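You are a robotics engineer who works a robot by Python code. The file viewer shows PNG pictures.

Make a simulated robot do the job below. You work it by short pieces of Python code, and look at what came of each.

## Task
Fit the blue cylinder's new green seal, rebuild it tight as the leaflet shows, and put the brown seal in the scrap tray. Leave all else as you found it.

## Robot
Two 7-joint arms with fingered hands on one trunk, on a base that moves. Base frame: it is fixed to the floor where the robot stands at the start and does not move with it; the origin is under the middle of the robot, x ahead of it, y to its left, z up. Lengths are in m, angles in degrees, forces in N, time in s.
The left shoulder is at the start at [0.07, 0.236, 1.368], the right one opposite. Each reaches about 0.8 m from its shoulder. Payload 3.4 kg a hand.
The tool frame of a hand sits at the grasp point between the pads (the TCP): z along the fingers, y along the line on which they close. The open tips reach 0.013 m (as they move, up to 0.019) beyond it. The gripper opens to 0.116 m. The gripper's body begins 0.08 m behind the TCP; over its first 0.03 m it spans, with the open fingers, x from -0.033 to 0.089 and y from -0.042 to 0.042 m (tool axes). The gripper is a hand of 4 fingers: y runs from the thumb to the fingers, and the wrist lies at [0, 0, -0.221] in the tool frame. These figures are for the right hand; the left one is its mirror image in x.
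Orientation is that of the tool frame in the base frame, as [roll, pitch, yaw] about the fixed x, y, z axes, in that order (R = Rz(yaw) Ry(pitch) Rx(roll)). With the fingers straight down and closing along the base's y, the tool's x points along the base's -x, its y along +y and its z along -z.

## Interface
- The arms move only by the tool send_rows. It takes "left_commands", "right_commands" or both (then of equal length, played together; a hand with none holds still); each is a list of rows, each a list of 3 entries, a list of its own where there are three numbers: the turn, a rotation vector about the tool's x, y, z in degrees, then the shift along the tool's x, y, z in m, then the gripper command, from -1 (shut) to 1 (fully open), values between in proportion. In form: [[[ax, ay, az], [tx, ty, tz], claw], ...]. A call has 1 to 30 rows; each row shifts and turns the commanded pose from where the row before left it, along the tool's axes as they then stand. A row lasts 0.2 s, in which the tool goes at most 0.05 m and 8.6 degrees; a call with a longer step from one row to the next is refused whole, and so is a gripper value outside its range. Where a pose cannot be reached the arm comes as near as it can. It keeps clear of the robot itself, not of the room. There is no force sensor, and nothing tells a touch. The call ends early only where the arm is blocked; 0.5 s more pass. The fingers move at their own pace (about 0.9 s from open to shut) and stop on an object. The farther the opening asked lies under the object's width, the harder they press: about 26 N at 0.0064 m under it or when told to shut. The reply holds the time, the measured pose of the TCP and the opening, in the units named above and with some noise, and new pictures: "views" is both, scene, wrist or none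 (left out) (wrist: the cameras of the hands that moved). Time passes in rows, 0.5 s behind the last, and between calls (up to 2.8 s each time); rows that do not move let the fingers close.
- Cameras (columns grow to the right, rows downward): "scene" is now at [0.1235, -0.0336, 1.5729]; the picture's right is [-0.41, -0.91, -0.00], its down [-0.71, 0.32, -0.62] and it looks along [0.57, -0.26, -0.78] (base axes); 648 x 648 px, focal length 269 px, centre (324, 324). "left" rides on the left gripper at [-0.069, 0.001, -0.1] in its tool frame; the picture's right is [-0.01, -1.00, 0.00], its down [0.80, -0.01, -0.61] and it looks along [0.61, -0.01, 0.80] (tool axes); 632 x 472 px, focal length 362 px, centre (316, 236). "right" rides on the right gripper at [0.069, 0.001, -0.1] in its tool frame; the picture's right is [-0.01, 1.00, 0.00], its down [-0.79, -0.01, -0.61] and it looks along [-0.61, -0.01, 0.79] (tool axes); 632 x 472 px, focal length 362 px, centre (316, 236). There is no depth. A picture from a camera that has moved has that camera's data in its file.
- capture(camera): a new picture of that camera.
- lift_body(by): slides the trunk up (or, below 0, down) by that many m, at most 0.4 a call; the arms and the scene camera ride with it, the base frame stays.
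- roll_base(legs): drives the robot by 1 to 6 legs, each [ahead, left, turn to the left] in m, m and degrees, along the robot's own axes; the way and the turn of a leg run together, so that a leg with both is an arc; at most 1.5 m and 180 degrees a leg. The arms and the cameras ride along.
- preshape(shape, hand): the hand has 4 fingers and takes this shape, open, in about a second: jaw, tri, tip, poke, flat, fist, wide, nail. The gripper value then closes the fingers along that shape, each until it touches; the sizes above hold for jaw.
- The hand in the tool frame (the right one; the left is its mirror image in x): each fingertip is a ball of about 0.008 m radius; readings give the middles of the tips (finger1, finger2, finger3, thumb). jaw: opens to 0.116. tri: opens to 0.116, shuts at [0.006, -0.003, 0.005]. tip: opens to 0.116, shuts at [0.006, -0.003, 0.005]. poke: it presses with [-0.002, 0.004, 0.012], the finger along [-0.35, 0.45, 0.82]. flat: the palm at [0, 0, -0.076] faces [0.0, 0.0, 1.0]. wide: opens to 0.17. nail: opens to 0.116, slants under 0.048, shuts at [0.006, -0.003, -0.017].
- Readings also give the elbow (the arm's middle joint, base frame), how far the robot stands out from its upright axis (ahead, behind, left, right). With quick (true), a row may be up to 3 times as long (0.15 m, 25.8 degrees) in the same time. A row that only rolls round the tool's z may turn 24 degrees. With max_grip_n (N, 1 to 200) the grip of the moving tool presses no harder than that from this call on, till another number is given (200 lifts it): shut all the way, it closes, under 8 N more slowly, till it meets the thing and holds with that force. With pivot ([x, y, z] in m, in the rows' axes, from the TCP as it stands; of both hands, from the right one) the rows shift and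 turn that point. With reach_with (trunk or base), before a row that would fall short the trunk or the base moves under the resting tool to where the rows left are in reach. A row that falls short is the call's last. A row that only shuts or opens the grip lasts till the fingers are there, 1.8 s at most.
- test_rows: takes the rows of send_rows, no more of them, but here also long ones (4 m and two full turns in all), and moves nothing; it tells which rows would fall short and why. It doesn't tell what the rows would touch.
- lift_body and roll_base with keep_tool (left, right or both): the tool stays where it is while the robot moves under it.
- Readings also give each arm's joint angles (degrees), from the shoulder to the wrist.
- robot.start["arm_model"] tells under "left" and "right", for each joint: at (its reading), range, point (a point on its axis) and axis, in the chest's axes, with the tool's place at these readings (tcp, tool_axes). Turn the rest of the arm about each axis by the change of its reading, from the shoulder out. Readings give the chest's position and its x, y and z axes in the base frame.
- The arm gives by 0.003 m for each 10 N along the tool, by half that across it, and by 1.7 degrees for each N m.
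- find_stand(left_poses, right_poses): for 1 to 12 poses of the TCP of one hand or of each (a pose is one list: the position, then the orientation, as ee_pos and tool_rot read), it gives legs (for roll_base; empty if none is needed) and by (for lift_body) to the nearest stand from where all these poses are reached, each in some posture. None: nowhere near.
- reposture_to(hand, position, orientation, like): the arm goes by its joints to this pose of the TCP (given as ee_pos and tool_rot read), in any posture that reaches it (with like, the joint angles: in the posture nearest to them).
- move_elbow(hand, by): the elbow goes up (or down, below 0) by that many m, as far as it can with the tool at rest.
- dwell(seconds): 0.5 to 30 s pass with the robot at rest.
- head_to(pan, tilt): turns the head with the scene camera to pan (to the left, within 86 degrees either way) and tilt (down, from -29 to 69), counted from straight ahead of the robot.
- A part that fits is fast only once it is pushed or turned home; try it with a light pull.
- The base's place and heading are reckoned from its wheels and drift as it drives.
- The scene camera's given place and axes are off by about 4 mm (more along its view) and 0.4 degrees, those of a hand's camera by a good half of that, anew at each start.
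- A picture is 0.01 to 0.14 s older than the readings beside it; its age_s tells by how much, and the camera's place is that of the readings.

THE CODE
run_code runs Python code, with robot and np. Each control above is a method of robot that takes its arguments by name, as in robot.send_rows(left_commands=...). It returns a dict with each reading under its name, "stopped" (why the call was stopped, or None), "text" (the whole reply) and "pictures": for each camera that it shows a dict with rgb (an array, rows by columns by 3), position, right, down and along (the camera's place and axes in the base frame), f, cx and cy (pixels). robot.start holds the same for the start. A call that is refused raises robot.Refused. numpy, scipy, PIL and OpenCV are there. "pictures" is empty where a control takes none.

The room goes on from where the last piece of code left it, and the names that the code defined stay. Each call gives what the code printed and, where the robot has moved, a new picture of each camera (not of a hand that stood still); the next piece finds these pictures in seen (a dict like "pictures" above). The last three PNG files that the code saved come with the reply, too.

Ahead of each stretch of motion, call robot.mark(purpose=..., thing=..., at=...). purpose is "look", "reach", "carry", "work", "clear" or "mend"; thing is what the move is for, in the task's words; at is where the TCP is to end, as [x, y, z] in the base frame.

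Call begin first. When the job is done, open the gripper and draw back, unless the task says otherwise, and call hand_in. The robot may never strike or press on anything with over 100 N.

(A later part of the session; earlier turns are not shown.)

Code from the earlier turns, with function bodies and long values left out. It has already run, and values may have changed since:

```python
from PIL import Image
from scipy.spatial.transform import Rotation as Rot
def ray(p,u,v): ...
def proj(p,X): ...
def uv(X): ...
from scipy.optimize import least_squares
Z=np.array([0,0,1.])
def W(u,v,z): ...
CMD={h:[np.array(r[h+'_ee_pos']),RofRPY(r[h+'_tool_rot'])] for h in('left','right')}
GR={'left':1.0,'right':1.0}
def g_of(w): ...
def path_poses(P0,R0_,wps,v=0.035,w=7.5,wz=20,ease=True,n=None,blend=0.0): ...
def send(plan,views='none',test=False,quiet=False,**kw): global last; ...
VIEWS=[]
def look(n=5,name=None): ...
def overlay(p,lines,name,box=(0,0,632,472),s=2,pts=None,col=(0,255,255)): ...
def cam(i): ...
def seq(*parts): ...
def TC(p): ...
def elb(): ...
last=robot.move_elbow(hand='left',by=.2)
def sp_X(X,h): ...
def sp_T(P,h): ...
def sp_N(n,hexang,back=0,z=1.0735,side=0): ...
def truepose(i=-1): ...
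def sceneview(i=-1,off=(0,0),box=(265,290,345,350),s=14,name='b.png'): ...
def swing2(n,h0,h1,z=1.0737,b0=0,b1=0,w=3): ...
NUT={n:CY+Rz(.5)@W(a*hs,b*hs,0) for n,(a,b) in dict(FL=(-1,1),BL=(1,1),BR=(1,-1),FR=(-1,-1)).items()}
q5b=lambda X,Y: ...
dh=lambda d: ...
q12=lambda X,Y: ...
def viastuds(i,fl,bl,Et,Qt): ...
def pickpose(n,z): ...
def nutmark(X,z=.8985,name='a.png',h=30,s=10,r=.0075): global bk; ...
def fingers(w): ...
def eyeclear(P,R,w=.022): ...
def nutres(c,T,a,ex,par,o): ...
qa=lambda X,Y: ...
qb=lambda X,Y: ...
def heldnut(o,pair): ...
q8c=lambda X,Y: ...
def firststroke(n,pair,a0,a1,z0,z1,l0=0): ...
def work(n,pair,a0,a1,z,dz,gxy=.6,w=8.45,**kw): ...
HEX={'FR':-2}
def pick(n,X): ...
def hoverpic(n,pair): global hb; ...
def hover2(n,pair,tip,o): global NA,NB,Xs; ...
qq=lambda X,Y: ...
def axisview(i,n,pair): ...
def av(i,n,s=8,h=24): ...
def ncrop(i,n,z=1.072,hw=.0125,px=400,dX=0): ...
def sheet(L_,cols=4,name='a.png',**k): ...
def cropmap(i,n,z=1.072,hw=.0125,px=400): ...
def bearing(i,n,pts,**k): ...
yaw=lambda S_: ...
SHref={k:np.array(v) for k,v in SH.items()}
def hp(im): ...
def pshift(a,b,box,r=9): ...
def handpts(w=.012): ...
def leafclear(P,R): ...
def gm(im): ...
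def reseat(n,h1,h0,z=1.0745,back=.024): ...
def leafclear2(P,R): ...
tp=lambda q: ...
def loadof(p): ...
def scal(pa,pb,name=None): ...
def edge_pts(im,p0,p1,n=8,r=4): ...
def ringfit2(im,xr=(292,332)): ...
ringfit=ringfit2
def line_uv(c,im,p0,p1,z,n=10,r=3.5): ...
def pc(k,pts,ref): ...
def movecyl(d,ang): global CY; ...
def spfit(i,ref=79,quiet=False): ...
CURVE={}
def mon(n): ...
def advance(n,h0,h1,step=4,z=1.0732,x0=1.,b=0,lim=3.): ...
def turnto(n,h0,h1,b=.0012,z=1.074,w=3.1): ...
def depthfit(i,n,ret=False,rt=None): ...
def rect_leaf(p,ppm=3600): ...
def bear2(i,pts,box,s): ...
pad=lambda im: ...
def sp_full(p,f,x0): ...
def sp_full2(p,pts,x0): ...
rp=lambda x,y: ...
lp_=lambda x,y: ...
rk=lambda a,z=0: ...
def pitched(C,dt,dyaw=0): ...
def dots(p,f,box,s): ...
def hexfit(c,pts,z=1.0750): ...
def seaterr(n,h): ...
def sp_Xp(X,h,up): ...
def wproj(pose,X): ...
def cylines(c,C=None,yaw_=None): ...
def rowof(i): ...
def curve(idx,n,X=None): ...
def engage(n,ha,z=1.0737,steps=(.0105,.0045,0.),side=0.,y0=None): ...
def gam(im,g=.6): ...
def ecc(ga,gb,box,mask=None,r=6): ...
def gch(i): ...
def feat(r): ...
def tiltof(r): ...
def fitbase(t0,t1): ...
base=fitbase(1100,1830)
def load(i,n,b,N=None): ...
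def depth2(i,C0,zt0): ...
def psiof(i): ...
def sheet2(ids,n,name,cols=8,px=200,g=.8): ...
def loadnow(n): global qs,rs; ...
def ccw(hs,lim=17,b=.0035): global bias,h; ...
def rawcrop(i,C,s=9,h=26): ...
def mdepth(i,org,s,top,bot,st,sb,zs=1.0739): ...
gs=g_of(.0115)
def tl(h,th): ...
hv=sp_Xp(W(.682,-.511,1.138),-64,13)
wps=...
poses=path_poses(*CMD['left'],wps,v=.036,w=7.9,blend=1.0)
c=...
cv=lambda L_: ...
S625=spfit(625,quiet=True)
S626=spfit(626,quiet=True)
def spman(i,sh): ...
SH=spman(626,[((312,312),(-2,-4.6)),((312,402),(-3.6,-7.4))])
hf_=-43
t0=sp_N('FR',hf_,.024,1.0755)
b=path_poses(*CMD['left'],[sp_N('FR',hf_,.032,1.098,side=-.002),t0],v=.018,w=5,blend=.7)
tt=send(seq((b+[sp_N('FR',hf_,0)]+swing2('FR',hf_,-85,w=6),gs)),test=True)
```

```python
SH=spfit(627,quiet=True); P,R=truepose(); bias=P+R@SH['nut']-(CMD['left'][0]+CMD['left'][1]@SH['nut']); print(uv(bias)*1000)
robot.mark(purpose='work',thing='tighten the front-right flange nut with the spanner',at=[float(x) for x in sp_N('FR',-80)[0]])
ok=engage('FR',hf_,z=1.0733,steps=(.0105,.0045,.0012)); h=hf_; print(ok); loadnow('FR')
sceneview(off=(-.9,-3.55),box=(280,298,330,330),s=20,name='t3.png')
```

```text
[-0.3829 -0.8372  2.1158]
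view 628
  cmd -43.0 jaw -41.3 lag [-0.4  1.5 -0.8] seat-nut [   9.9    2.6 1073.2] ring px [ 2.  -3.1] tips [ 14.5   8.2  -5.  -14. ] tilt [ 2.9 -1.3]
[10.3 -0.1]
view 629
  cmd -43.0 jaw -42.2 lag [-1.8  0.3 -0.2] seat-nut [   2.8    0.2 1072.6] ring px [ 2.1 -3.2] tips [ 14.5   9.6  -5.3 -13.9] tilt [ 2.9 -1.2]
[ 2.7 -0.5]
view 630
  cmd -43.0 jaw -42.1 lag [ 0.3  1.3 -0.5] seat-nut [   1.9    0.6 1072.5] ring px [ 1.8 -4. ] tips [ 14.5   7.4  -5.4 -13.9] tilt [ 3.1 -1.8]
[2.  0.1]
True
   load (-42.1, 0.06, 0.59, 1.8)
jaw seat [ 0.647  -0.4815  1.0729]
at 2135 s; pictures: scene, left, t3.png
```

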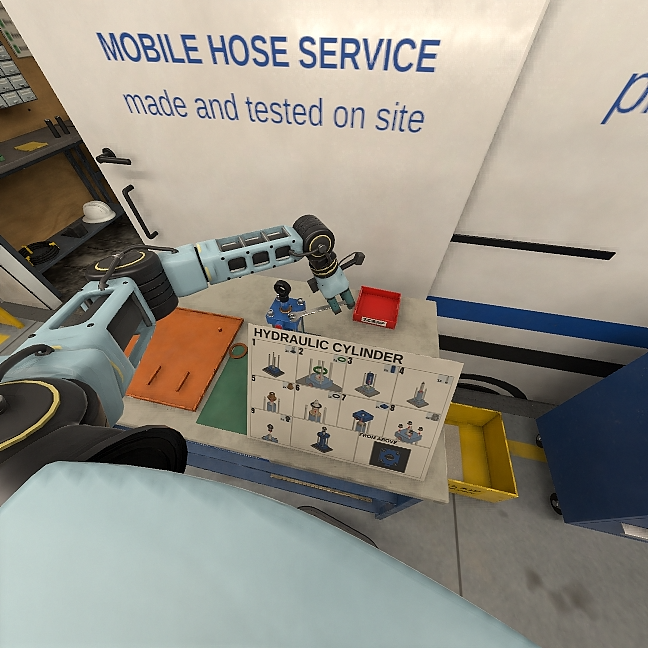

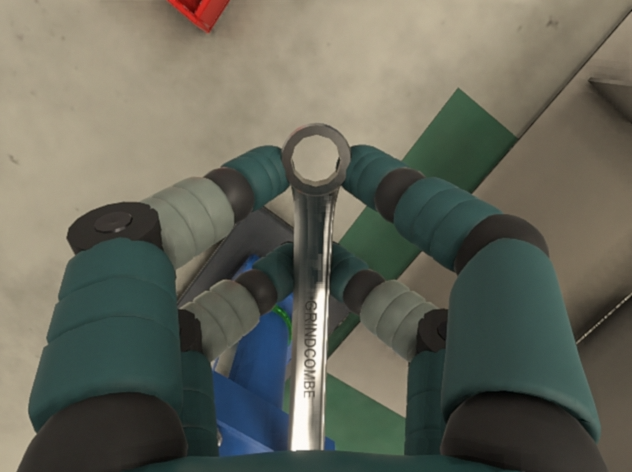

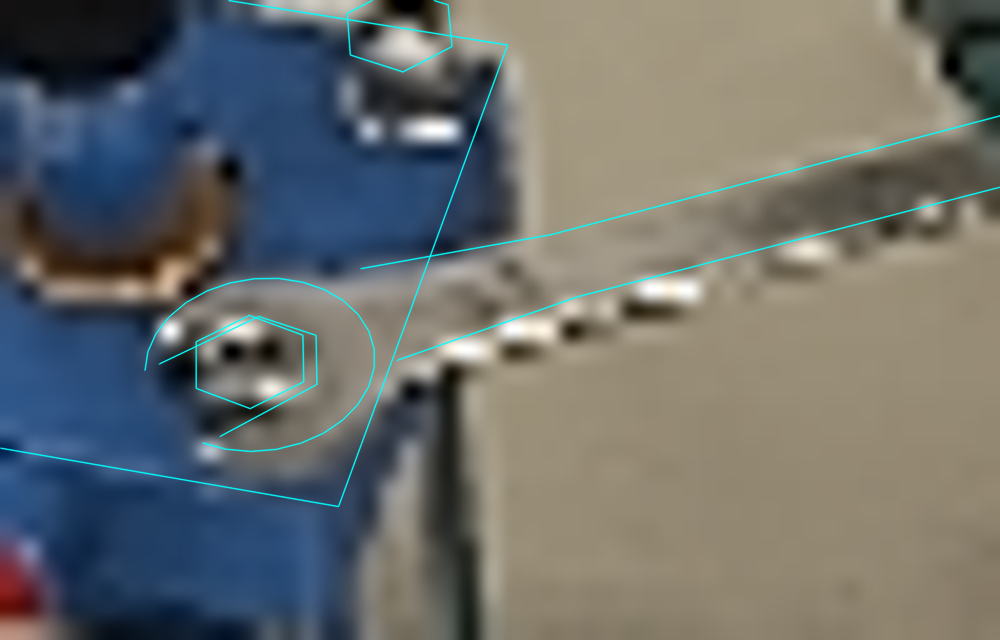

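```python
def cw(n,hs,b=.002,z=1.0735,lim=2.5):
    global h
    for h2 in hs:
        p=turnto(n,h,h2,b=b,z=z,w=4); h=h2; x=loadnow(n)
        if last['stopped'] or x[1]>lim or x[3]<-11 or p['S']['px'][1]<-7.5: print('STOP'); return False
    return True
cw('FR',(-46,-49,-52,-56,-60))
```

```text
view 631
  cmd -46.0 jaw -45.1 lag [-1.   1.   0.1] seat-nut [   1.5    0.8 1072.9] ring px [ 1.7 -4.6] tips [ 14.5   7.4  -5.4 -13.5] tilt [ 3.1 -1.8]
   load (-45.1, 0.11, 0.58, 1.7)
view 632
  cmd -49.0 jaw -48.0 lag [-0.4  1.1  0.4] seat-nut [   2.2    0.7 1073.3] ring px [ 1.1 -4.9] tips [ 14.7   7.4  -5.4 -13.5] tilt [ 3.6 -1.7]
   load (-48.0, 0.67, 0.62, 1.1)
view 633
  cmd -52.0 jaw -50.5 lag [-0.9  1.9 -0.1] seat-nut [   1.7    0.1 1073.2] ring px [-0.1 -4.7] tips [ 14.7   7.4  -5.4 -13.5] tilt [ 3.8 -1.6]
   load (-50.5, 0.93, 0.54, -0.1)
view 634
  cmd -56.0 jaw -54.1 lag [-0.1  2.9 -0.2] seat-nut [   2.4    1.  1073.1] ring px [-0.5 -4.3] tips [ 14.7   7.4  -5.4 -13.5] tilt [ 3.7 -1.4]
   load (-54.1, 0.91, 0.27, -0.5)
view 635
  cmd -60.0 jaw -58.5 lag [-0.8  1.7 -1.9] seat-nut [   1.7    0.1 1071.9] ring px [-0.9 -4.1] tips [ 14.7   7.4  -5.4 -13.5] tilt [ 3.8 -1.3]
   load (-58.5, 1.06, 0.11, -0.9)
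at 2140 s; pictures: scene, left
```

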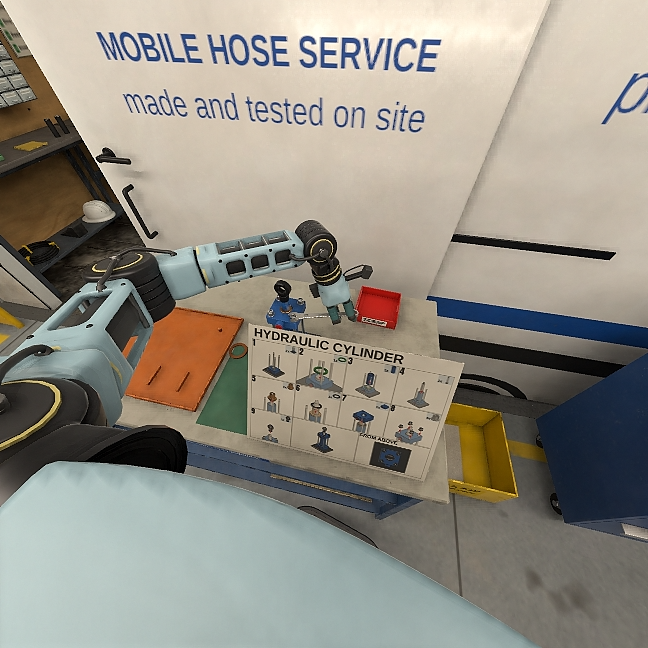

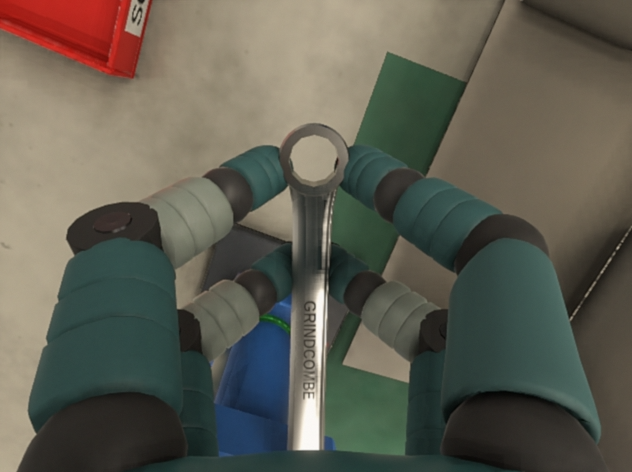

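```python
cw('FR',(-65,-70,-75,-79,-84))
for n in CURVE:
    out=[]
    for i in CURVE[n]:
        try:
            x=load(i,n,base); out.append((i,round(float(x[0])),float(x[1]),float(x[3])))
        except Exception as e: pass
    print(n,' '.join('%d:%d/%.1f/%.0f'%o for o in out))
```

```text
view 636
  cmd -65.0 jaw -63.6 lag [-0.7  0.7 -1.1] seat-nut [   1.9   -0.4 1072.3] ring px [-3.4 -5. ] tips [ 15.7   9.9  -6.  -14.1] tilt [ 3.8 -1.2]
   load (-63.6, 1.1, -0.08, -3.4)
view 637
  cmd -70.0 jaw -68.1 lag [-0.2  1.6 -0.3] seat-nut [   2.4   -0.3 1072.3] ring px [-5.  -4.6] tips [ 15.7   8.6  -4.9 -12.5] tilt [ 3.9 -1.3]
   load (-68.1, 1.22, -0.08, -5.0)
view 638
  cmd -75.0 jaw -73.3 lag [-0.7  1.2 -1. ] seat-nut [   2.1   -0.4 1071.9] ring px [-5.  -5.4] tips [ 15.7   9.3  -4.9 -12.5] tilt [ 4.  -1.8]
   load (-73.3, 1.42, 0.3, -5.0)
view 639
  cmd -79.0 jaw -77.1 lag [-1.1  1.4 -0.1] seat-nut [   1.9   -0.4 1071.8] ring px [-5.4 -6.1] tips [ 15.7   8.7  -4.9 -12.5] tilt [ 4.  -2.1]
   load (-77.1, 1.53, 0.51, -5.4)
view 640
  cmd -84.0 jaw -82.1 lag [-0.5  1.7 -1.1] seat-nut [   2.3   -0.3 1071.7] ring px [-4.7 -5.5] tips [ 15.7   8.1  -4.2 -12.5] tilt [ 4.2 -1.6]
   load (-82.1, 1.63, -0.16, -4.7)
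BL 424:108/-0.1/2 425:104/0.1/1 426:100/0.3/0 427:96/0.2/0 428:92/0.3/1 429:88/0.4/1 430:84/0.3/0 431:78/0.4/-0 432:73/0.7/-1 433:70/3.4/-14 434:78/-0.5/1 435:81/-0.5/1 436:83/-0.6/2 437:86/-0.5/2 438:88/-0.5/2 439:91/-0.5/2 440:93/-0.4/1 441:96/-0.4/1 442:99/-0.4/1 443:101/-0.4/1 444:87/0.3/1 445:79/0.3/-0 446:74/0.4/-0 447:71/0.5/-0 448:70/1.7/-3 449:70/2.9/-9 450:72/0.1/0
BR 451:57/-0.0/2 452:56/-0.0/2 466:25/0.1/2 467:24/0.1/2 468:23/0.1/2 469:23/0.1/2 470:17/-0.1/2 471:11/0.0/1 472:4/0.1/1 473:-1/0.1/0 474:-7/0.0/1 475:-13/0.1/1 476:-19/0.1/1 477:-25/0.2/2 478:-32/0.2/1 479:-38/0.2/1 480:-43/0.2/1 481:-49/0.3/2 482:-55/0.3/1 483:-61/0.3/1 484:-67/0.6/1 485:-73/0.7/0 486:-78/0.7/-0 487:-85/0.9/0 488:-90/0.9/-0 489:-96/1.0/-1 490:-100/1.1/-1 491:-103/1.1/-1 492:-105/2.3/-3 493:-105/4.0/-14 494:-103/0.1/0 526:-40/0.1/2 527:-40/0.1/2 528:-41/0.0/2 529:-41/0.1/2 530:-44/0.4/0 531:-45/1.3/-3 532:-46/2.7/-10 533:-42/0.2/1 534:-37/-0.3/1 535:-35/-0.7/3 536:-32/-0.8/4 537:-43/0.9/-2 538:-45/1.7/-3 539:-46/2.8/-10 540:-42/0.1/1
FR 496:-60/0.1/1 497:-60/0.1/1 498:-61/0.1/1 499:-61/0.2/1 500:-66/0.9/-2 501:-70/1.4/-4 502:-73/1.4/-4 503:-76/1.5/-4 504:-79/1.7/-4 505:-82/1.8/-5 506:-16/-0.0/2 507:-18/0.1/2 508:-18/0.1/2 509:-18/0.1/2 510:-22/1.4/-4 511:-27/1.7/-5 512:-32/1.9/-5 513:-36/2.0/-6 514:-41/2.1/-6 515:-46/2.4/-7 516:-52/2.6/-9 517:-57/2.6/-9 518:-61/2.8/-11 519:-65/3.0/-12 520:-69/3.2/-14 521:-73/3.2/-14 522:-77/3.3/-14 523:-81/3.5/-13 524:-79/0.4/-0 541:-72/0.1/1 542:-74/0.1/2 543:-74/0.1/2 544:-75/0.2/2 545:-71/-1.5/6 546:-68/-2.1/12 547:-64/-2.3/10 548:-58/-2.1/10 549:-48/-1.8/9 550:-36/-1.8/9 551:-25/-1.4/8 552:-14/-1.3/8 553:-76/0.1/-1 554:-77/0.2/1 555:-78/0.1/1 556:-78/0.2/1 557:-72/-1.2/5 558:-65/-0.9/4 559:-59/-0.8/5 560:-52/-0.9/5 561:-42/-0.6/4 562:-32/-0.5/4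 563:-22/-0.5/4 564:-12/-0.4/2 565:-73/0.2/2 566:-75/0.1/2 567:-76/0.1/2 568:-58/-0.0/2 569:-37/-0.1/2 570:-15/-0.1/2 627:-41/0.1/1 628:-41/0.1/2 629:-42/0.1/2 630:-42/0.1/2 631:-45/0.1/2 632:-48/0.7/1 633:-50/0.9/-0 634:-54/0.9/-0 635:-58/1.1/-1 636:-64/1.1/-3 637:-68/1.2/-5 638:-73/1.4/-5 639:-77/1.5/-5 640:-82/1.6/-5
at 2146 s; pictures: scene, left
```

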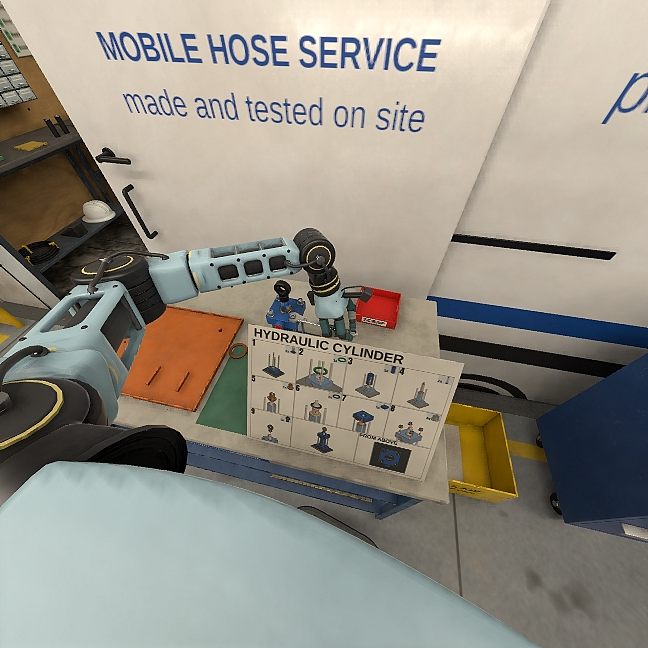

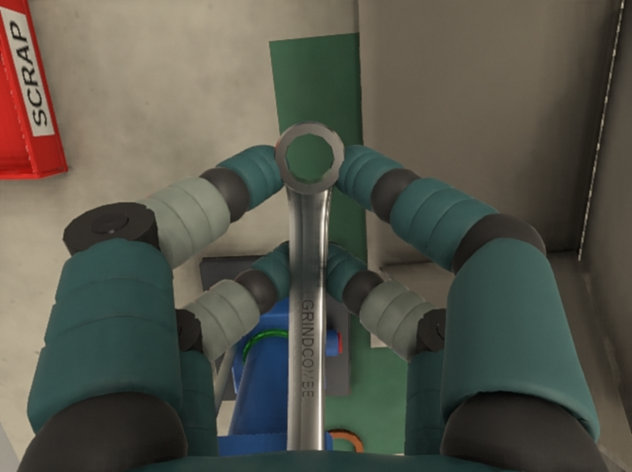

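```python
SH=spfit(640,quiet=False); SH=spfit(630)
un=swing2('FR',h,-80,z=1.0742,b0=.002,b1=.003,w=4)[-2:]
a=path_poses(*un[-1],[sp_N('FR',-80,.025,1.075)],n=3,ease=False); hf_=-18.5
bias=W(-.0008,0,.0005); b=swing2('FR',-80,hf_,z=1.0745,b0=.025,b1=.025,w=7.5)
print([leafclear2(*q)[0] for q in un+a])
send(seq((un+a+b+b[-1:],gs)),quiet=True); p=mon('FR'); _=spfit(len(VIEWS)-1); print(seaterr('FR',hf_)); HEX['FR']=hf_; sceneview(off=(-.9,-3.55),box=(280,298,330,330),s=20,name='t4.png')
```

```text
640 [('GR', [-4.1, -7.0], 0.52), ('IN', [-4.2, -7.3], 0.65), ('CO', [-4.0, -7.7], 0.73)] ring [-4.73 -5.51  0.03] rot [-0.   -1.68  0.1 ] seat [118.3   0.8 -47.7]
630 [('IN', [-1.6, -6.7], 0.41), ('CO', [-1.8, -7.3], 0.68), ('BE', [-2.4, -8.2], 0.58)] ring [ 1.76 -4.01  0.55] rot [-0.01 -1.83  1.03] seat [118.8   1.3 -47.4]
[28, 32, 33, 35, 36]
view 641
  cmd -18.5 jaw -15.7 lag [-0.1  1.7  1.2] seat-nut [  24.1   10.4 1075.2] ring px [ 2.7 -4.2] tips [ 14.5   9.5  -4.9 -14.4] tilt [ 3.  -1.3]
641 [('IN', [-4.5, -7.3], 0.49), ('CO', [-5.1, -7.9], 0.56)] ring [ 2.75 -4.2   0.28] rot [ 0.03 -2.1   2.28] seat [118.8   4.2 -46.8]
[26.   3.9]
jaw seat [ 0.6691 -0.4881  1.0759]
at 2150 s; pictures: scene, left, t4.png
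```

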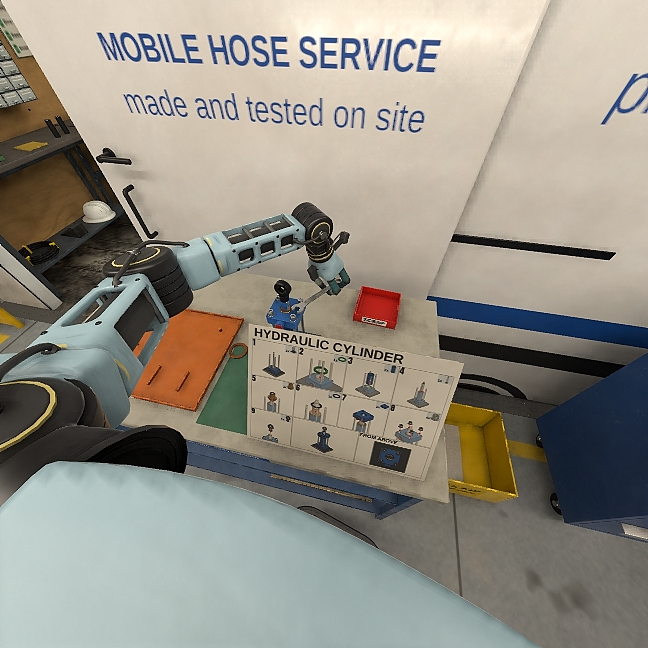

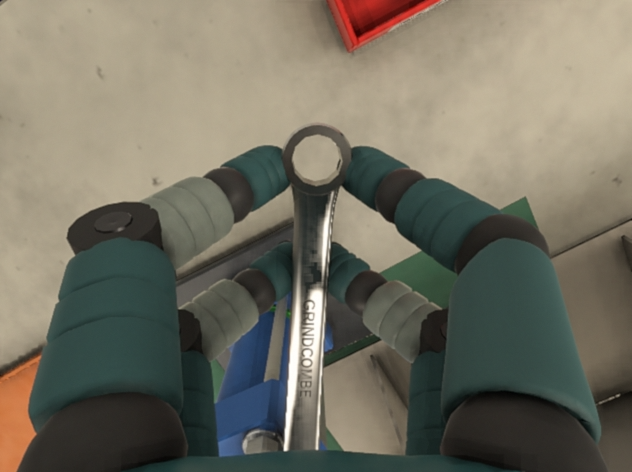

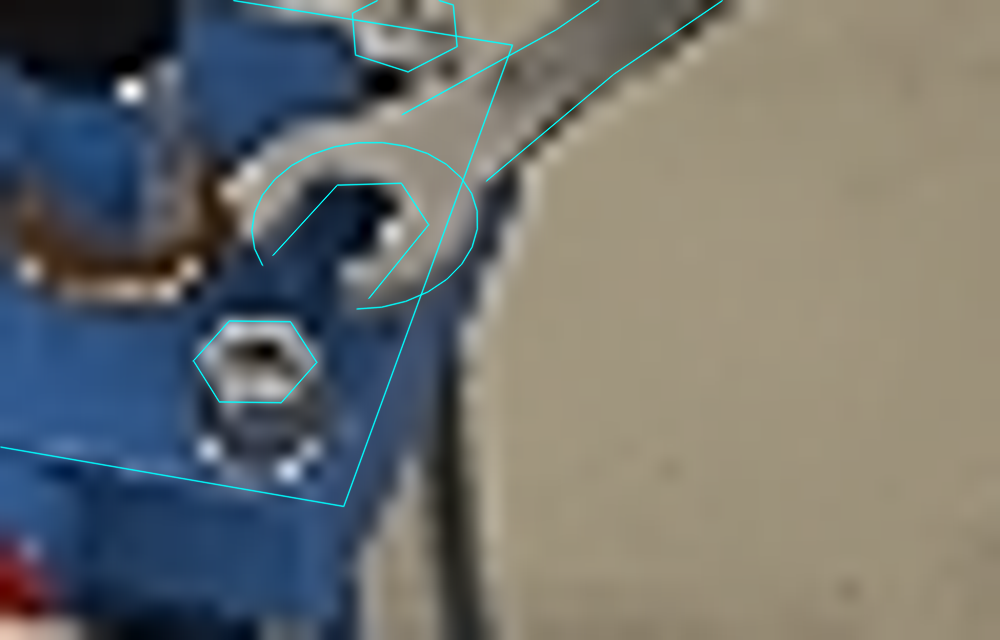

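```python
SH=spfit(641,quiet=True); P,R=truepose(); bias=P+R@SH['nut']-(CMD['left'][0]+CMD['left'][1]@SH['nut']); print(uv(bias)*1000)
bias=bias-Z*.0006
ok=engage('FR',hf_,z=1.0737,steps=(.0105,.0045,.0018)); h=hf_; print(ok); loadnow('FR')
sceneview(off=(-.9,-3.55),box=(280,298,330,330),s=20,name='t5.png')
```

```text
[-0.2805  0.9527  1.8547]
view 642
  cmd -18.5 jaw -16.8 lag [ 0.3  1.2 -1.6] seat-nut [  10.7    0.7 1073. ] ring px [ 2.4 -4.7] tips [ 14.5   9.5  -4.9 -14.4] tilt [ 2.8 -1. ]
[10.5 -2.1]
CHECK
False
   load (-16.8, 0.08, -0.28, 2.4)
jaw seat [ 0.6555 -0.4841  1.0725]
at 2152 s; pictures: scene, left, t5.png
```

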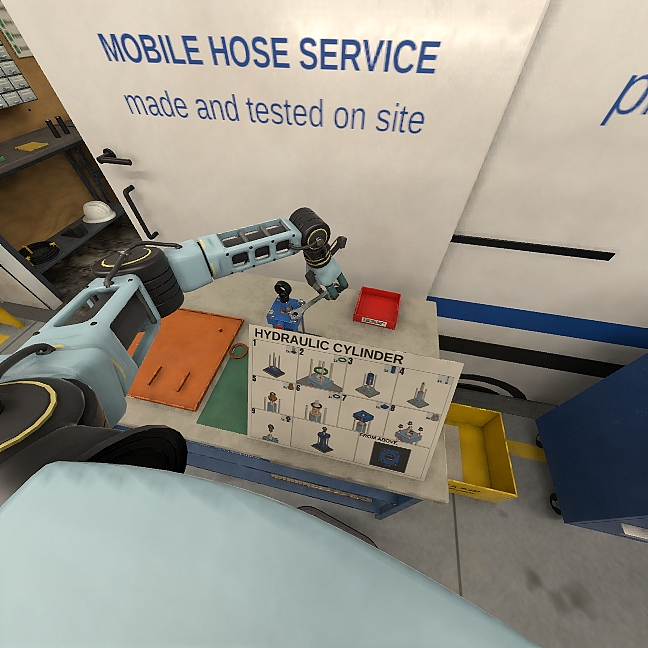

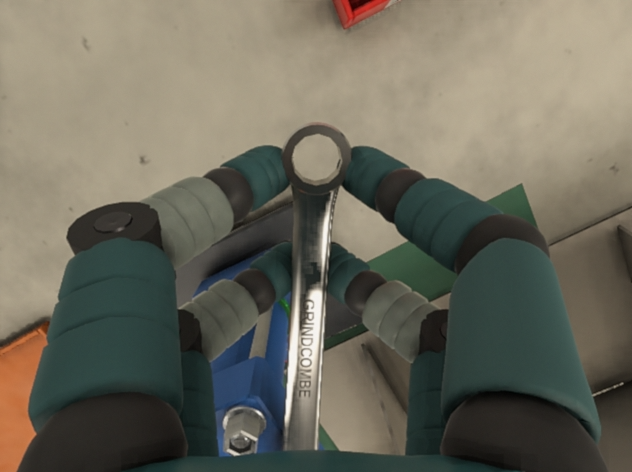

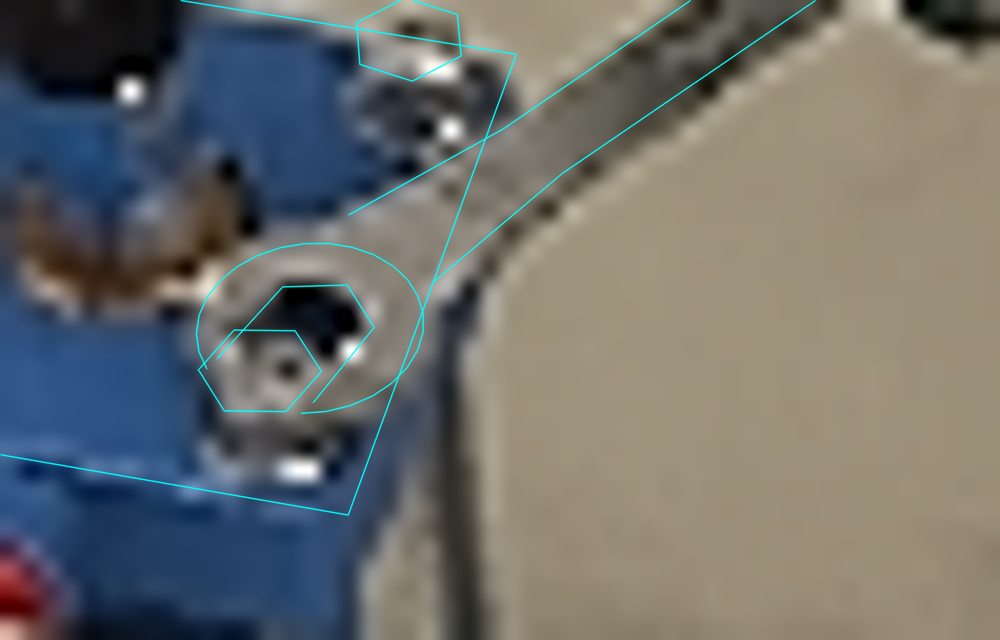

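```python
_=spfit(642)
send(seq((path_poses(*CMD['left'],[sp_N('FR',hf_,.005,1.0737,side=-.0003)],n=2,ease=False),gs)),quiet=True); p=mon('FR'); e=seaterr('FR',hf_); print(e)
if e[0]<8 and p['S']['px'][1]>-6.3:
    send(seq((path_poses(*CMD['left'],[sp_N('FR',hf_,.0018,1.0737,side=-.0003)],n=2,ease=False),gs)),quiet=True); p=mon('FR'); e=seaterr('FR',hf_); print(e)
    if e[0]<3.5 and p['S']['px'][1]>-6.8: cw('FR',(-23,-27,-31,-35,-39),b=.0023,z=1.074,lim=3.0)
sceneview(off=(-.9,-3.55),box=(280,298,330,330),s=20,name='t6.png')
```

```text
642 [('CO', [-5.5, -8.1], 0.61), ('BE', [-2.1, -8.7], 0.4)] ring [ 2.39 -4.68  0.16] rot [-0.09 -1.9   1.21] seat [118.6   1.5 -47.2]
view 643
  cmd -18.5 jaw -17.9 lag [ 1.1 -0.4 -0.8] seat-nut [   6.6   -5.2 1078.9] ring px [ 2.1 -5.3] tips [ 14.5   9.5  -4.9 -14.7] tilt [ 3.  -1.2]
[ 5.1 -6.7]
view 644
  cmd -18.5 jaw -18.1 lag [ 2.  -0.4  0.5] seat-nut [   4.3   -5.8 1080.2] ring px [ 1.7 -5. ] tips [ 14.5   9.5  -4.9 -14.1] tilt [ 3.  -1.2]
[ 2.7 -6.7]
view 645
  cmd -23.0 jaw -21.0 lag [ 0.6  1.8 -1.3] seat-nut [   3.1   -3.  1078.5] ring px [-3.4 -4.6] tips [ 15.2   9.5  -3.5 -13. ] tilt [ 3.6 -0.4]
   load (-21.0, 1.07, -0.15, -3.4)
view 646
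  cmd -27.0 jaw -24.2 lag [0.1 2.1 0.2] seat-nut [   3.    -1.  1079.9] ring px [-9.5 -6.1] tips [ 18.6  12.6  -6.6 -13. ] tilt [ 3.9 -0.2]
   load (-24.2, 1.44, -0.18, -9.5)
view 647
  cmd -31.0 jaw -28.1 lag [-0.   3.2  0.3] seat-nut [   2.7    1.5 1074.1] ring px [-6.7 -6. ] tips [ 16.9  10.7  -5.  -11.7] tilt [ 4.3 -0.2]
   load (-28.1, 1.76, -0.04, -6.7)
view 648
  cmd -35.0 jaw -31.9 lag [0.  1.9 0. ] seat-nut [   2.7   -0.  1079. ] ring px [-13.3  -6.1] tips [ 18.7  12.1  -8.5 -11.7] tilt [4.1 0. ]
   load (-31.9, 1.73, -0.43, -13.3)
STOP
jaw seat [ 0.6472 -0.4821  1.0734]
at 2158 s; pictures: scene, left, t6.png
```

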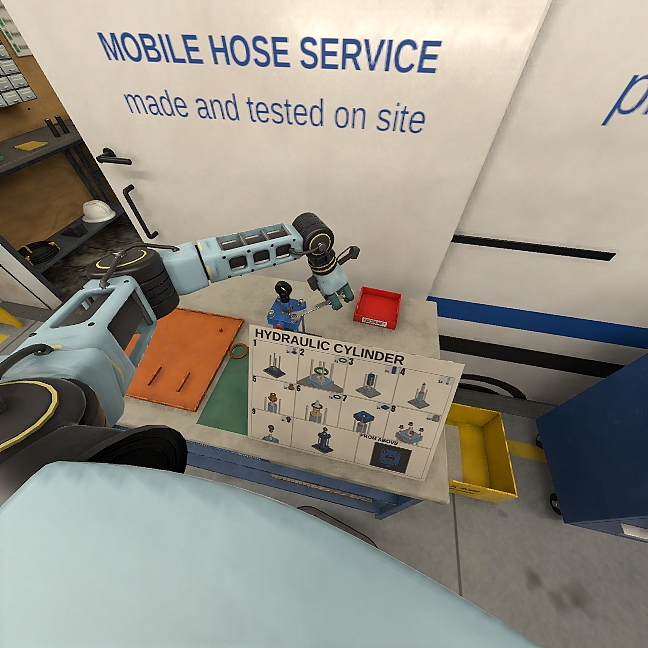

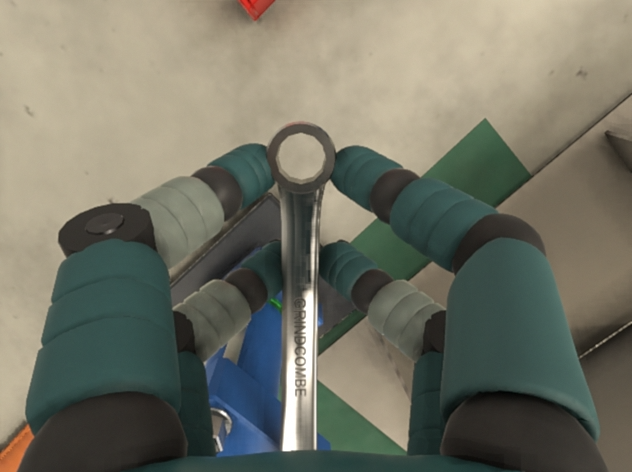

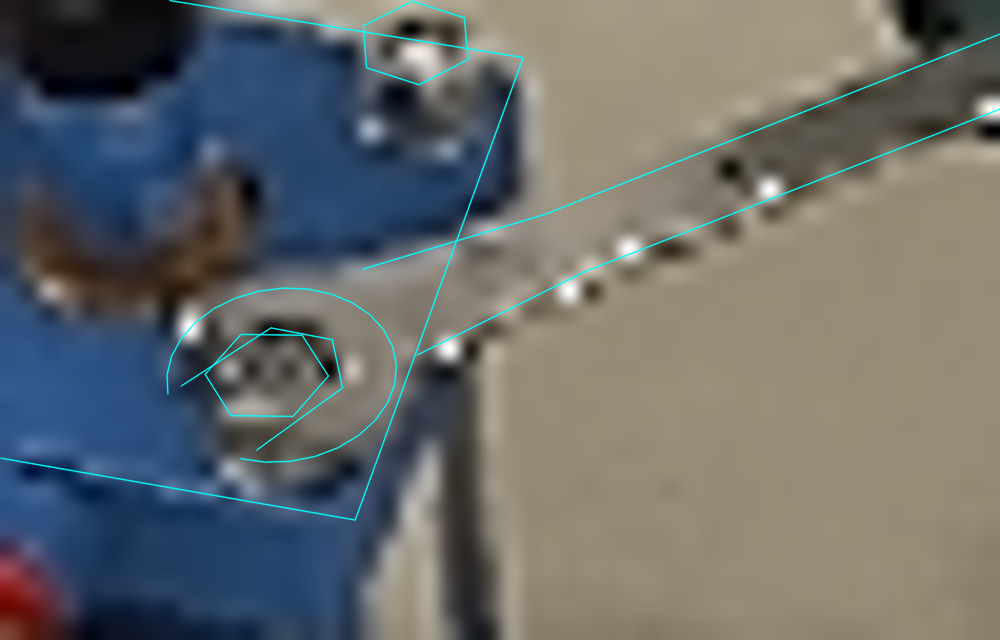

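```python
for i in list(range(509,525))+list(range(630,649)):
    v=VIEWS[i]; print(i,np.round(np.array(v['tips'])[:,1]*1000,1),np.round(np.array(v['tips'])[:,2]*1000,1),v['w'],v['S']['px'].round(1) if 'S' in v else '')
print(gs,g_of(.0115),GR)
Image.fromarray(np.hstack([overlay(VIEWS[k],[],None,(230,110,400,460),2) for k in(513,521,644,647,648)])).save('t7.png')
```

```text
509 [ 13.7   4.9  -6.4 -14.1] [3.1 0.4 0.4 3.9] 0.0152 [ 1.8 -0.3  0.5]
510 [ 15.6   4.3  -6.1 -11.4] [ 3.6  1.  -0.6  2.8] 0.0146 [-4.3 -0.8  0.3]
511 [ 15.5   4.3  -6.1 -12.4] [ 3.6  1.  -0.6  3.3] 0.0148 [-5.1 -0.4  0.2]
512 [ 15.4   6.4  -4.8 -12.4] [ 4.5  0.9 -0.2  3.3] 0.0153 [-5.1 -0.8  0.5]
513 [ 15.3   6.4  -6.9 -12.4] [ 4.5  0.9 -0.4  3.3] 0.0152 [-6.2 -0.8  0.6]
514 [ 15.3   6.4  -6.9 -12.4] [ 4.5  0.9 -0.4  3.3] 0.0152 [-6.2 -0.8  0.5]
515 [ 15.3   6.4  -6.9 -11.7] [ 4.5  0.9 -0.4  4.5] 0.0142 [-6.7 -1.7  0.5]
516 [ 16.7   6.4  -5.9 -12. ] [4.3 0.9 0.5 2.6] 0.0144 [-8.7 -2.4  0.5]
517 [ 16.4   6.4  -5.7 -12. ] [3.4 0.9 0.4 2.6] 0.0144 [-8.6 -2.5  0.5]
518 [ 16.6   6.6  -6.2 -12.5] [3.5 1.7 1.4 4.1] 0.0137 [-11.4  -3.5   0.6]
519 [ 16.6   6.6  -5.2 -11.4] [3.5 1.7 0.2 3.6] 0.0137 [-11.8  -3.5   0.6]
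520 [ 18.    6.6  -6.5 -11.4] [4.1 1.7 0.3 3.6] 0.0138 [-13.7  -3.9   0.6]
521 [ 18.    6.6  -6.5 -11.4] [4.1 1.7 0.3 3.6] 0.0139 [-13.6  -3.5   0.6]
522 [ 18.    6.6  -6.5 -11.4] [4.1 1.7 0.3 3.6] 0.0139 [-14.   -3.6   0.4]
523 [ 18.    6.6  -6.5 -11.4] [4.1 1.7 0.3 3.6] 0.0139 [-13.4  -4.2   0.3]
524 [ 13.6   5.8  -6.5 -13.8] [3.4 1.3 0.3 5. ] 0.0146 [-0.2 -4.   0.2]
630 [ 14.5   7.4  -5.4 -13.9] [3.5 0.6 0.7 5.7] 0.0129 [ 1.8 -4.   0.6]
631 [ 14.5   7.4  -5.4 -13.5] [3.5 0.6 0.7 4.2] 0.0141 [ 1.7 -4.6  0.6]
632 [ 14.7   7.4  -5.4 -13.5] [4.  0.6 0.7 4.2] 0.0141 [ 1.1 -4.9  0.6]
633 [ 14.7   7.4  -5.4 -13.5] [4.  0.6 0.7 4.2] 0.0139 [-0.1 -4.7  0.6]
634 [ 14.7   7.4  -5.4 -13.5] [4.  0.6 0.7 4.2] 0.0139 [-0.5 -4.3  0.6]
635 [ 14.7   7.4  -5.4 -13.5] [4.  0.6 0.7 4.2] 0.0139 [-0.9 -4.1  0.8]
636 [ 15.7   9.9  -6.  -14.1] [4.5 2.1 2.  5. ] 0.0121 [-3.4 -5.   0.4]
637 [ 15.7   8.6  -4.9 -12.5] [4.5 2.3 1.5 4.1] 0.0128 [-5.  -4.6  0.4]
638 [ 15.7   9.3  -4.9 -12.5] [4.5 0.9 1.5 4.1] 0.014 [-5.  -5.4  0.4]
639 [ 15.7   8.7  -4.9 -12.5] [4.5 1.6 1.5 4.1] 0.0125 [-5.4 -6.1  0.1]
640 [ 15.7   8.1  -4.2 -12.5] [4.5 1.  1.  4.1] 0.0125 [-4.7 -5.5  0. ]
641 [ 14.5   9.5  -4.9 -14.4] [3.9 2.  1.3 5.1] 0.0131 [ 2.7 -4.2  0.3]
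642 [ 14.5   9.5  -4.9 -14.4] [3.9 2.  1.3 5.1] 0.0131 [ 2.4 -4.7  0.2]
643 [ 14.5   9.5  -4.9 -14.7] [3.9 2.  1.3 5.3] 0.0133 [ 2.1 -5.3  0.2]
644 [ 14.5   9.5  -4.9 -14.1] [3.9 2.  1.3 5.7] 0.0131 [ 1.7 -5.   0.2]
645 [ 15.2   9.5  -3.5 -13. ] [ 4.2  2.  -0.4  4.5] 0.0133 [-3.4 -4.6  0.4]
646 [ 18.6  12.6  -6.6 -13. ] [5.7 2.2 1.9 4.5] 0.0144 [-9.5 -6.1  0.1]
647 [ 16.9  10.7  -5.  -11.7] [5.2 1.9 1.3 4.2] 0.0133 [-6.7 -6.   0.2]
648 [ 18.7  12.1  -8.5 -11.7] [4.8 2.3 1.8 4.2] 0.0142 [-13.3  -6.1   0.1]
-0.8017241379310345 -0.8017241379310345 {'left': -0.8017241379310345, 'right': 1}
at 2158 s; pictures: t7.png
```

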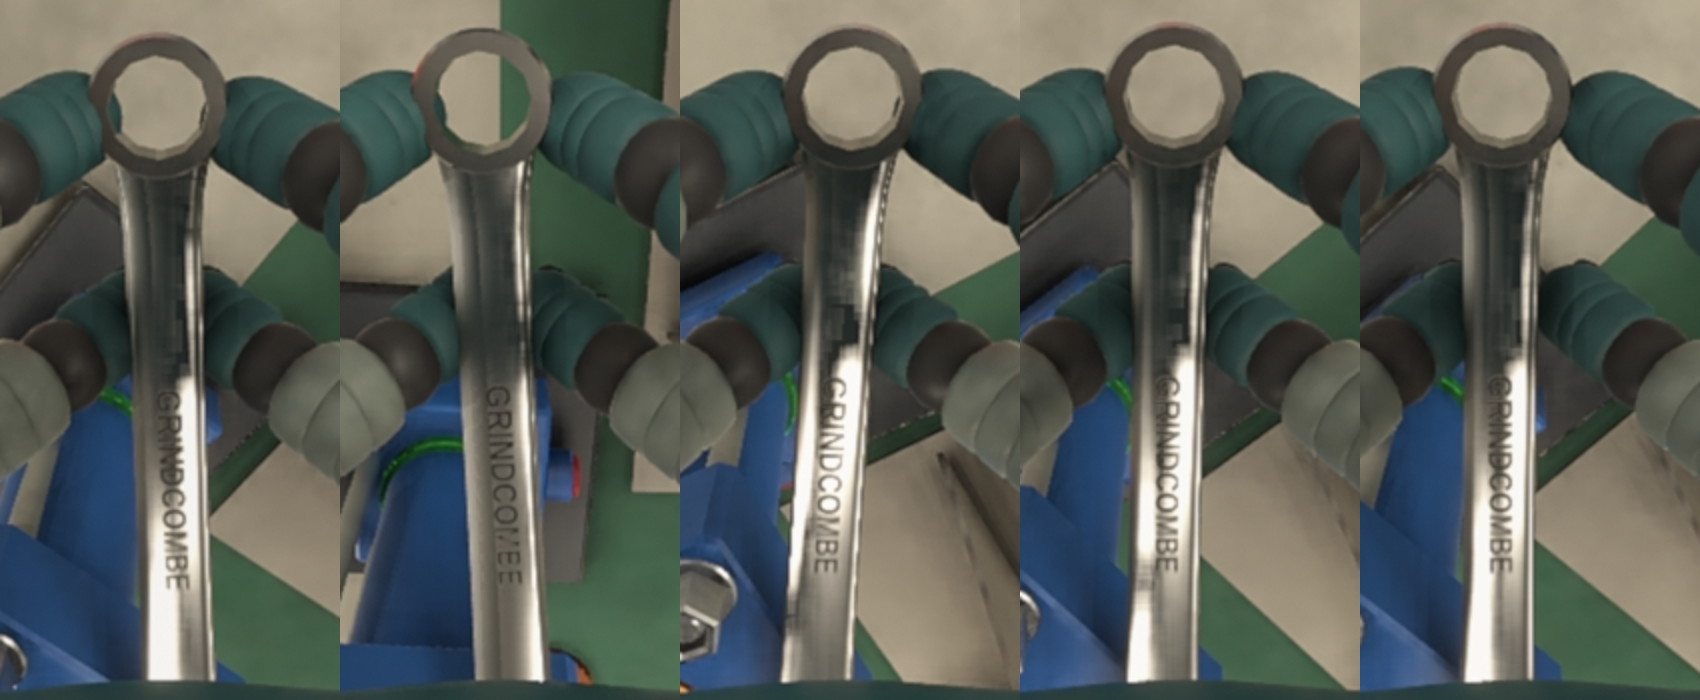

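```python
def cw(n,hs,b=.002,z=1.0735,lim=2.5,xl=-16):
    global h
    for h2 in hs:
        p=turnto(n,h,h2,b=b,z=z,w=4); h=h2; x=loadnow(n)
        if last['stopped'] or x[1]>lim or x[3]<xl or p['S']['px'][1]<-7.5: print('STOP'); return False
    return True
cw('FR',(-39,-43),b=.004,z=1.0745,lim=3.0)
Image.fromarray(np.hstack([overlay(VIEWS[k],[],None,(230,110,400,460),2) for k in(648,-2,-1)])).save('t8.png')
```

```text
view 649
  cmd -39.0 jaw -35.4 lag [-1.2  3.   0.1] seat-nut [   2.7    1.  1073.4] ring px [-12.6  -4.2] tips [ 18.7   9.9  -3.8 -11.3] tilt [4.2 0.5]
   load (-35.4, 2.03, -0.93, -12.6)
view 650
  cmd -43.0 jaw -38.5 lag [-1.   4.9 -0.2] seat-nut [   2.8    0.9 1073. ] ring px [-14.1  -3.3] tips [ 18.7  10.8  -5.  -11.3] tilt [4.1 0.6]
   load (-38.5, 1.95, -1.17, -14.1)
at 2161 s; pictures: scene, left, t8.png
```

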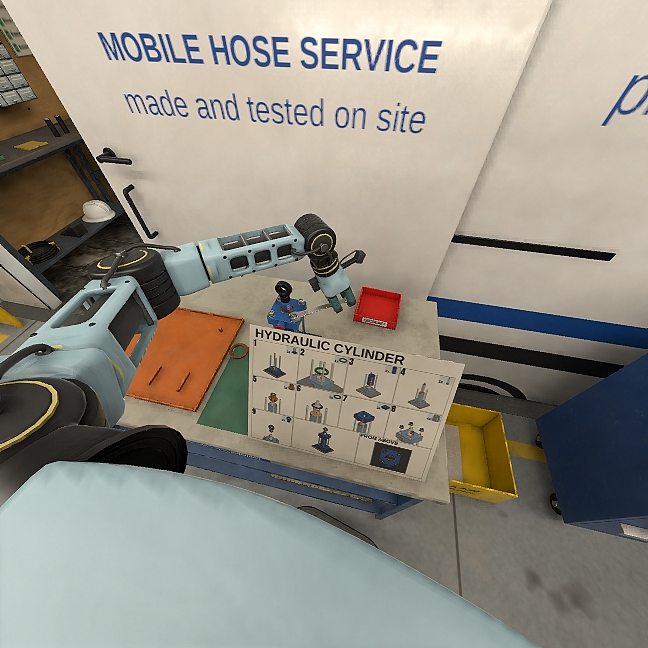

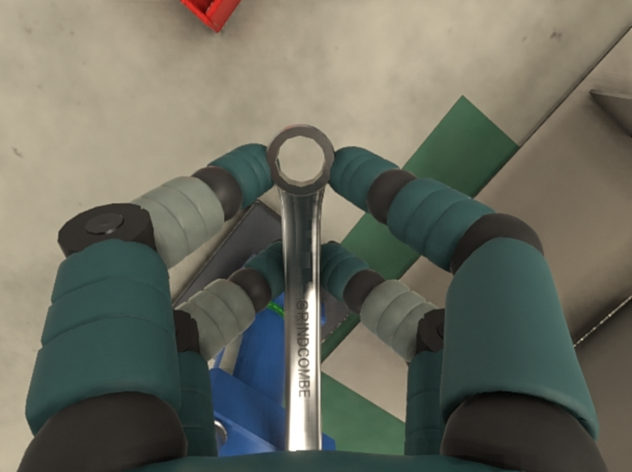

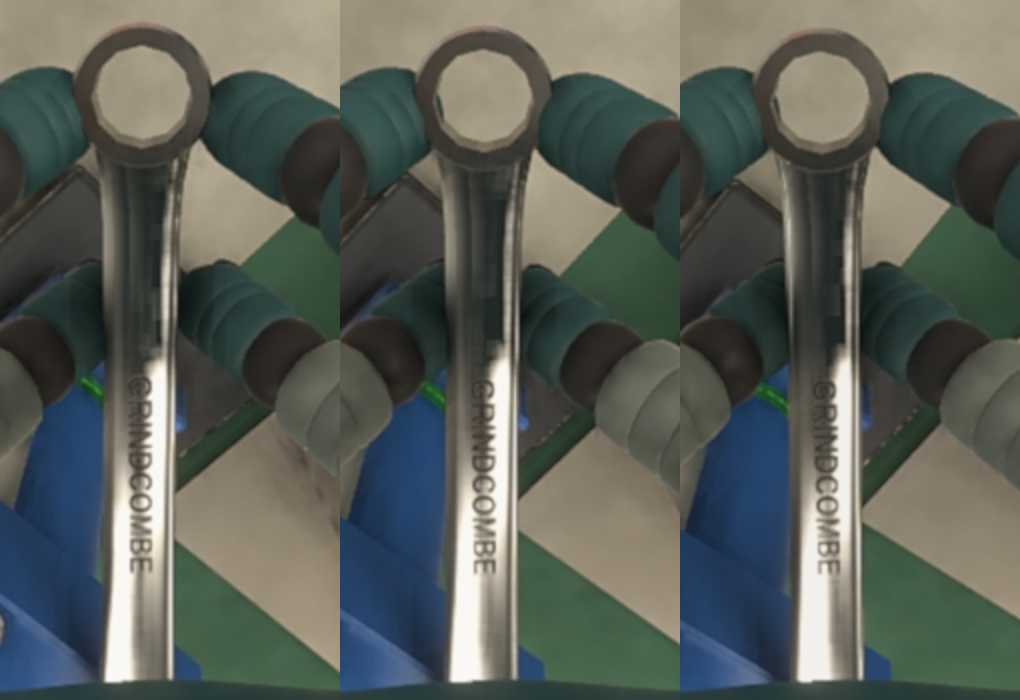

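```python
send(seq((swing2('FR',h,-45,z=1.0745,b0=.0036,b1=.0034,w=4),gs)),quiet=True,max_grip_n=32); p=mon('FR'); h=-45; x=loadnow('FR')
if p['S']['px'][1]>-6 and x[1]<3: cw('FR',(-49,-53,-57),b=.0032,z=1.0745,lim=3.0)
```

```text
view 651
  cmd -45.0 jaw -40.6 lag [-1.   5.2  0.3] seat-nut [   2.5    1.4 1074.1] ring px [-13.3  -4.6] tips [ 18.7  10.2  -4.1 -11.3] tilt [4.5 0. ]
   load (-40.6, 2.05, -0.52, -13.3)
view 652
  cmd -49.0 jaw -45.1 lag [ 0.1  3.9 -0.3] seat-nut [   3.4    0.8 1073.1] ring px [-13.7  -4.6] tips [ 18.7  10.2  -4.1 -11.3] tilt [ 4.9 -0.1]
   load (-45.1, 2.37, -0.46, -13.7)
view 653
  cmd -53.0 jaw -48.8 lag [-0.1  4.5  0.7] seat-nut [   3.1    0.7 1074.4] ring px [-13.7  -3.6] tips [ 18.7  10.2  -4.1 -11.3] tilt [ 5.  -0.1]
   load (-48.8, 2.46, -0.6, -13.7)
view 654
  cmd -57.0 jaw -52.9 lag [0.1 4.2 0.5] seat-nut [   3.2    0.6 1074.5] ring px [-13.8  -3.7] tips [ 18.7  10.2  -4.1 -11.3] tilt [5. 0.]
   load (-52.9, 2.45, -0.87, -13.8)
at 2164 s; pictures: scene, left
```

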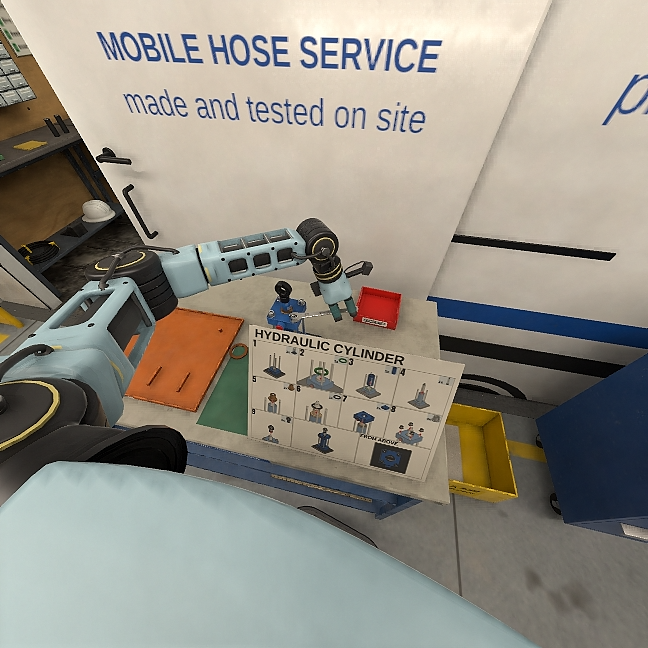

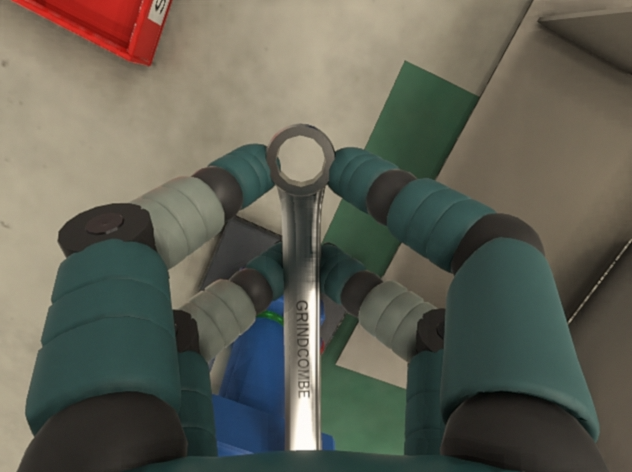

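```python
prev=2.45
for h2 in(-61,-65,-69,-72,-75,-78,-81,-84,-87):
    p=turnto('FR',h,h2,b=.003,z=1.0743,w=4); h=h2; x=loadnow('FR')
    if last['stopped'] or x[1]>3.55 or x[1]-prev>.55 or x[3]<-19 or p['S']['px'][1]<-7: print('STOP'); break
    prev=x[1]
print(leafclear2(*CMD['left']))
```

```text
view 655
  cmd -61.0 jaw -57.0 lag [ 0.4  3.9 -1. ] seat-nut [   3.2    0.4 1073.1] ring px [-13.9  -3.6] tips [ 18.7  10.2  -3.1 -11.3] tilt [ 5.1 -0.2]
   load (-57.0, 2.48, -0.83, -13.9)
view 656
  cmd -65.0 jaw -60.7 lag [-0.6  4.8  0.6] seat-nut [   2.2    1.4 1074.5] ring px [-13.8  -3.6] tips [ 18.7  10.2  -3.1 -11.3] tilt [ 5.3 -0.3]
   load (-60.7, 2.64, -0.86, -13.8)
view 657
  cmd -69.0 jaw -64.4 lag [1.1 5.3 0.5] seat-nut [   3.9    0.6 1074.2] ring px [-15.5  -3.1] tips [ 18.7  10.2  -3.1 -10.2] tilt [ 5.5 -0.3]
   load (-64.4, 2.79, -1.03, -15.5)
view 658
  cmd -72.0 jaw -67.7 lag [0.7 4.  0.3] seat-nut [   3.7    0.3 1073.4] ring px [-17.3  -3.9] tips [ 19.5  10.9  -5.2 -10.9] tilt [ 5.6 -0.9]
   load (-67.7, 2.89, -0.59, -17.3)
view 659
  cmd -75.0 jaw -70.5 lag [0.4 3.8 2. ] seat-nut [   3.5    0.1 1074.4] ring px [-19.5  -4.1] tips [19.5 11.  -2.6 -9.9] tilt [ 5.7 -1.2]
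   load (-70.5, 3.02, -0.45, -19.5)
STOP
(40, [0.019, -0.04, -0.041, 0.011])
at 2169 s; pictures: scene, left
```

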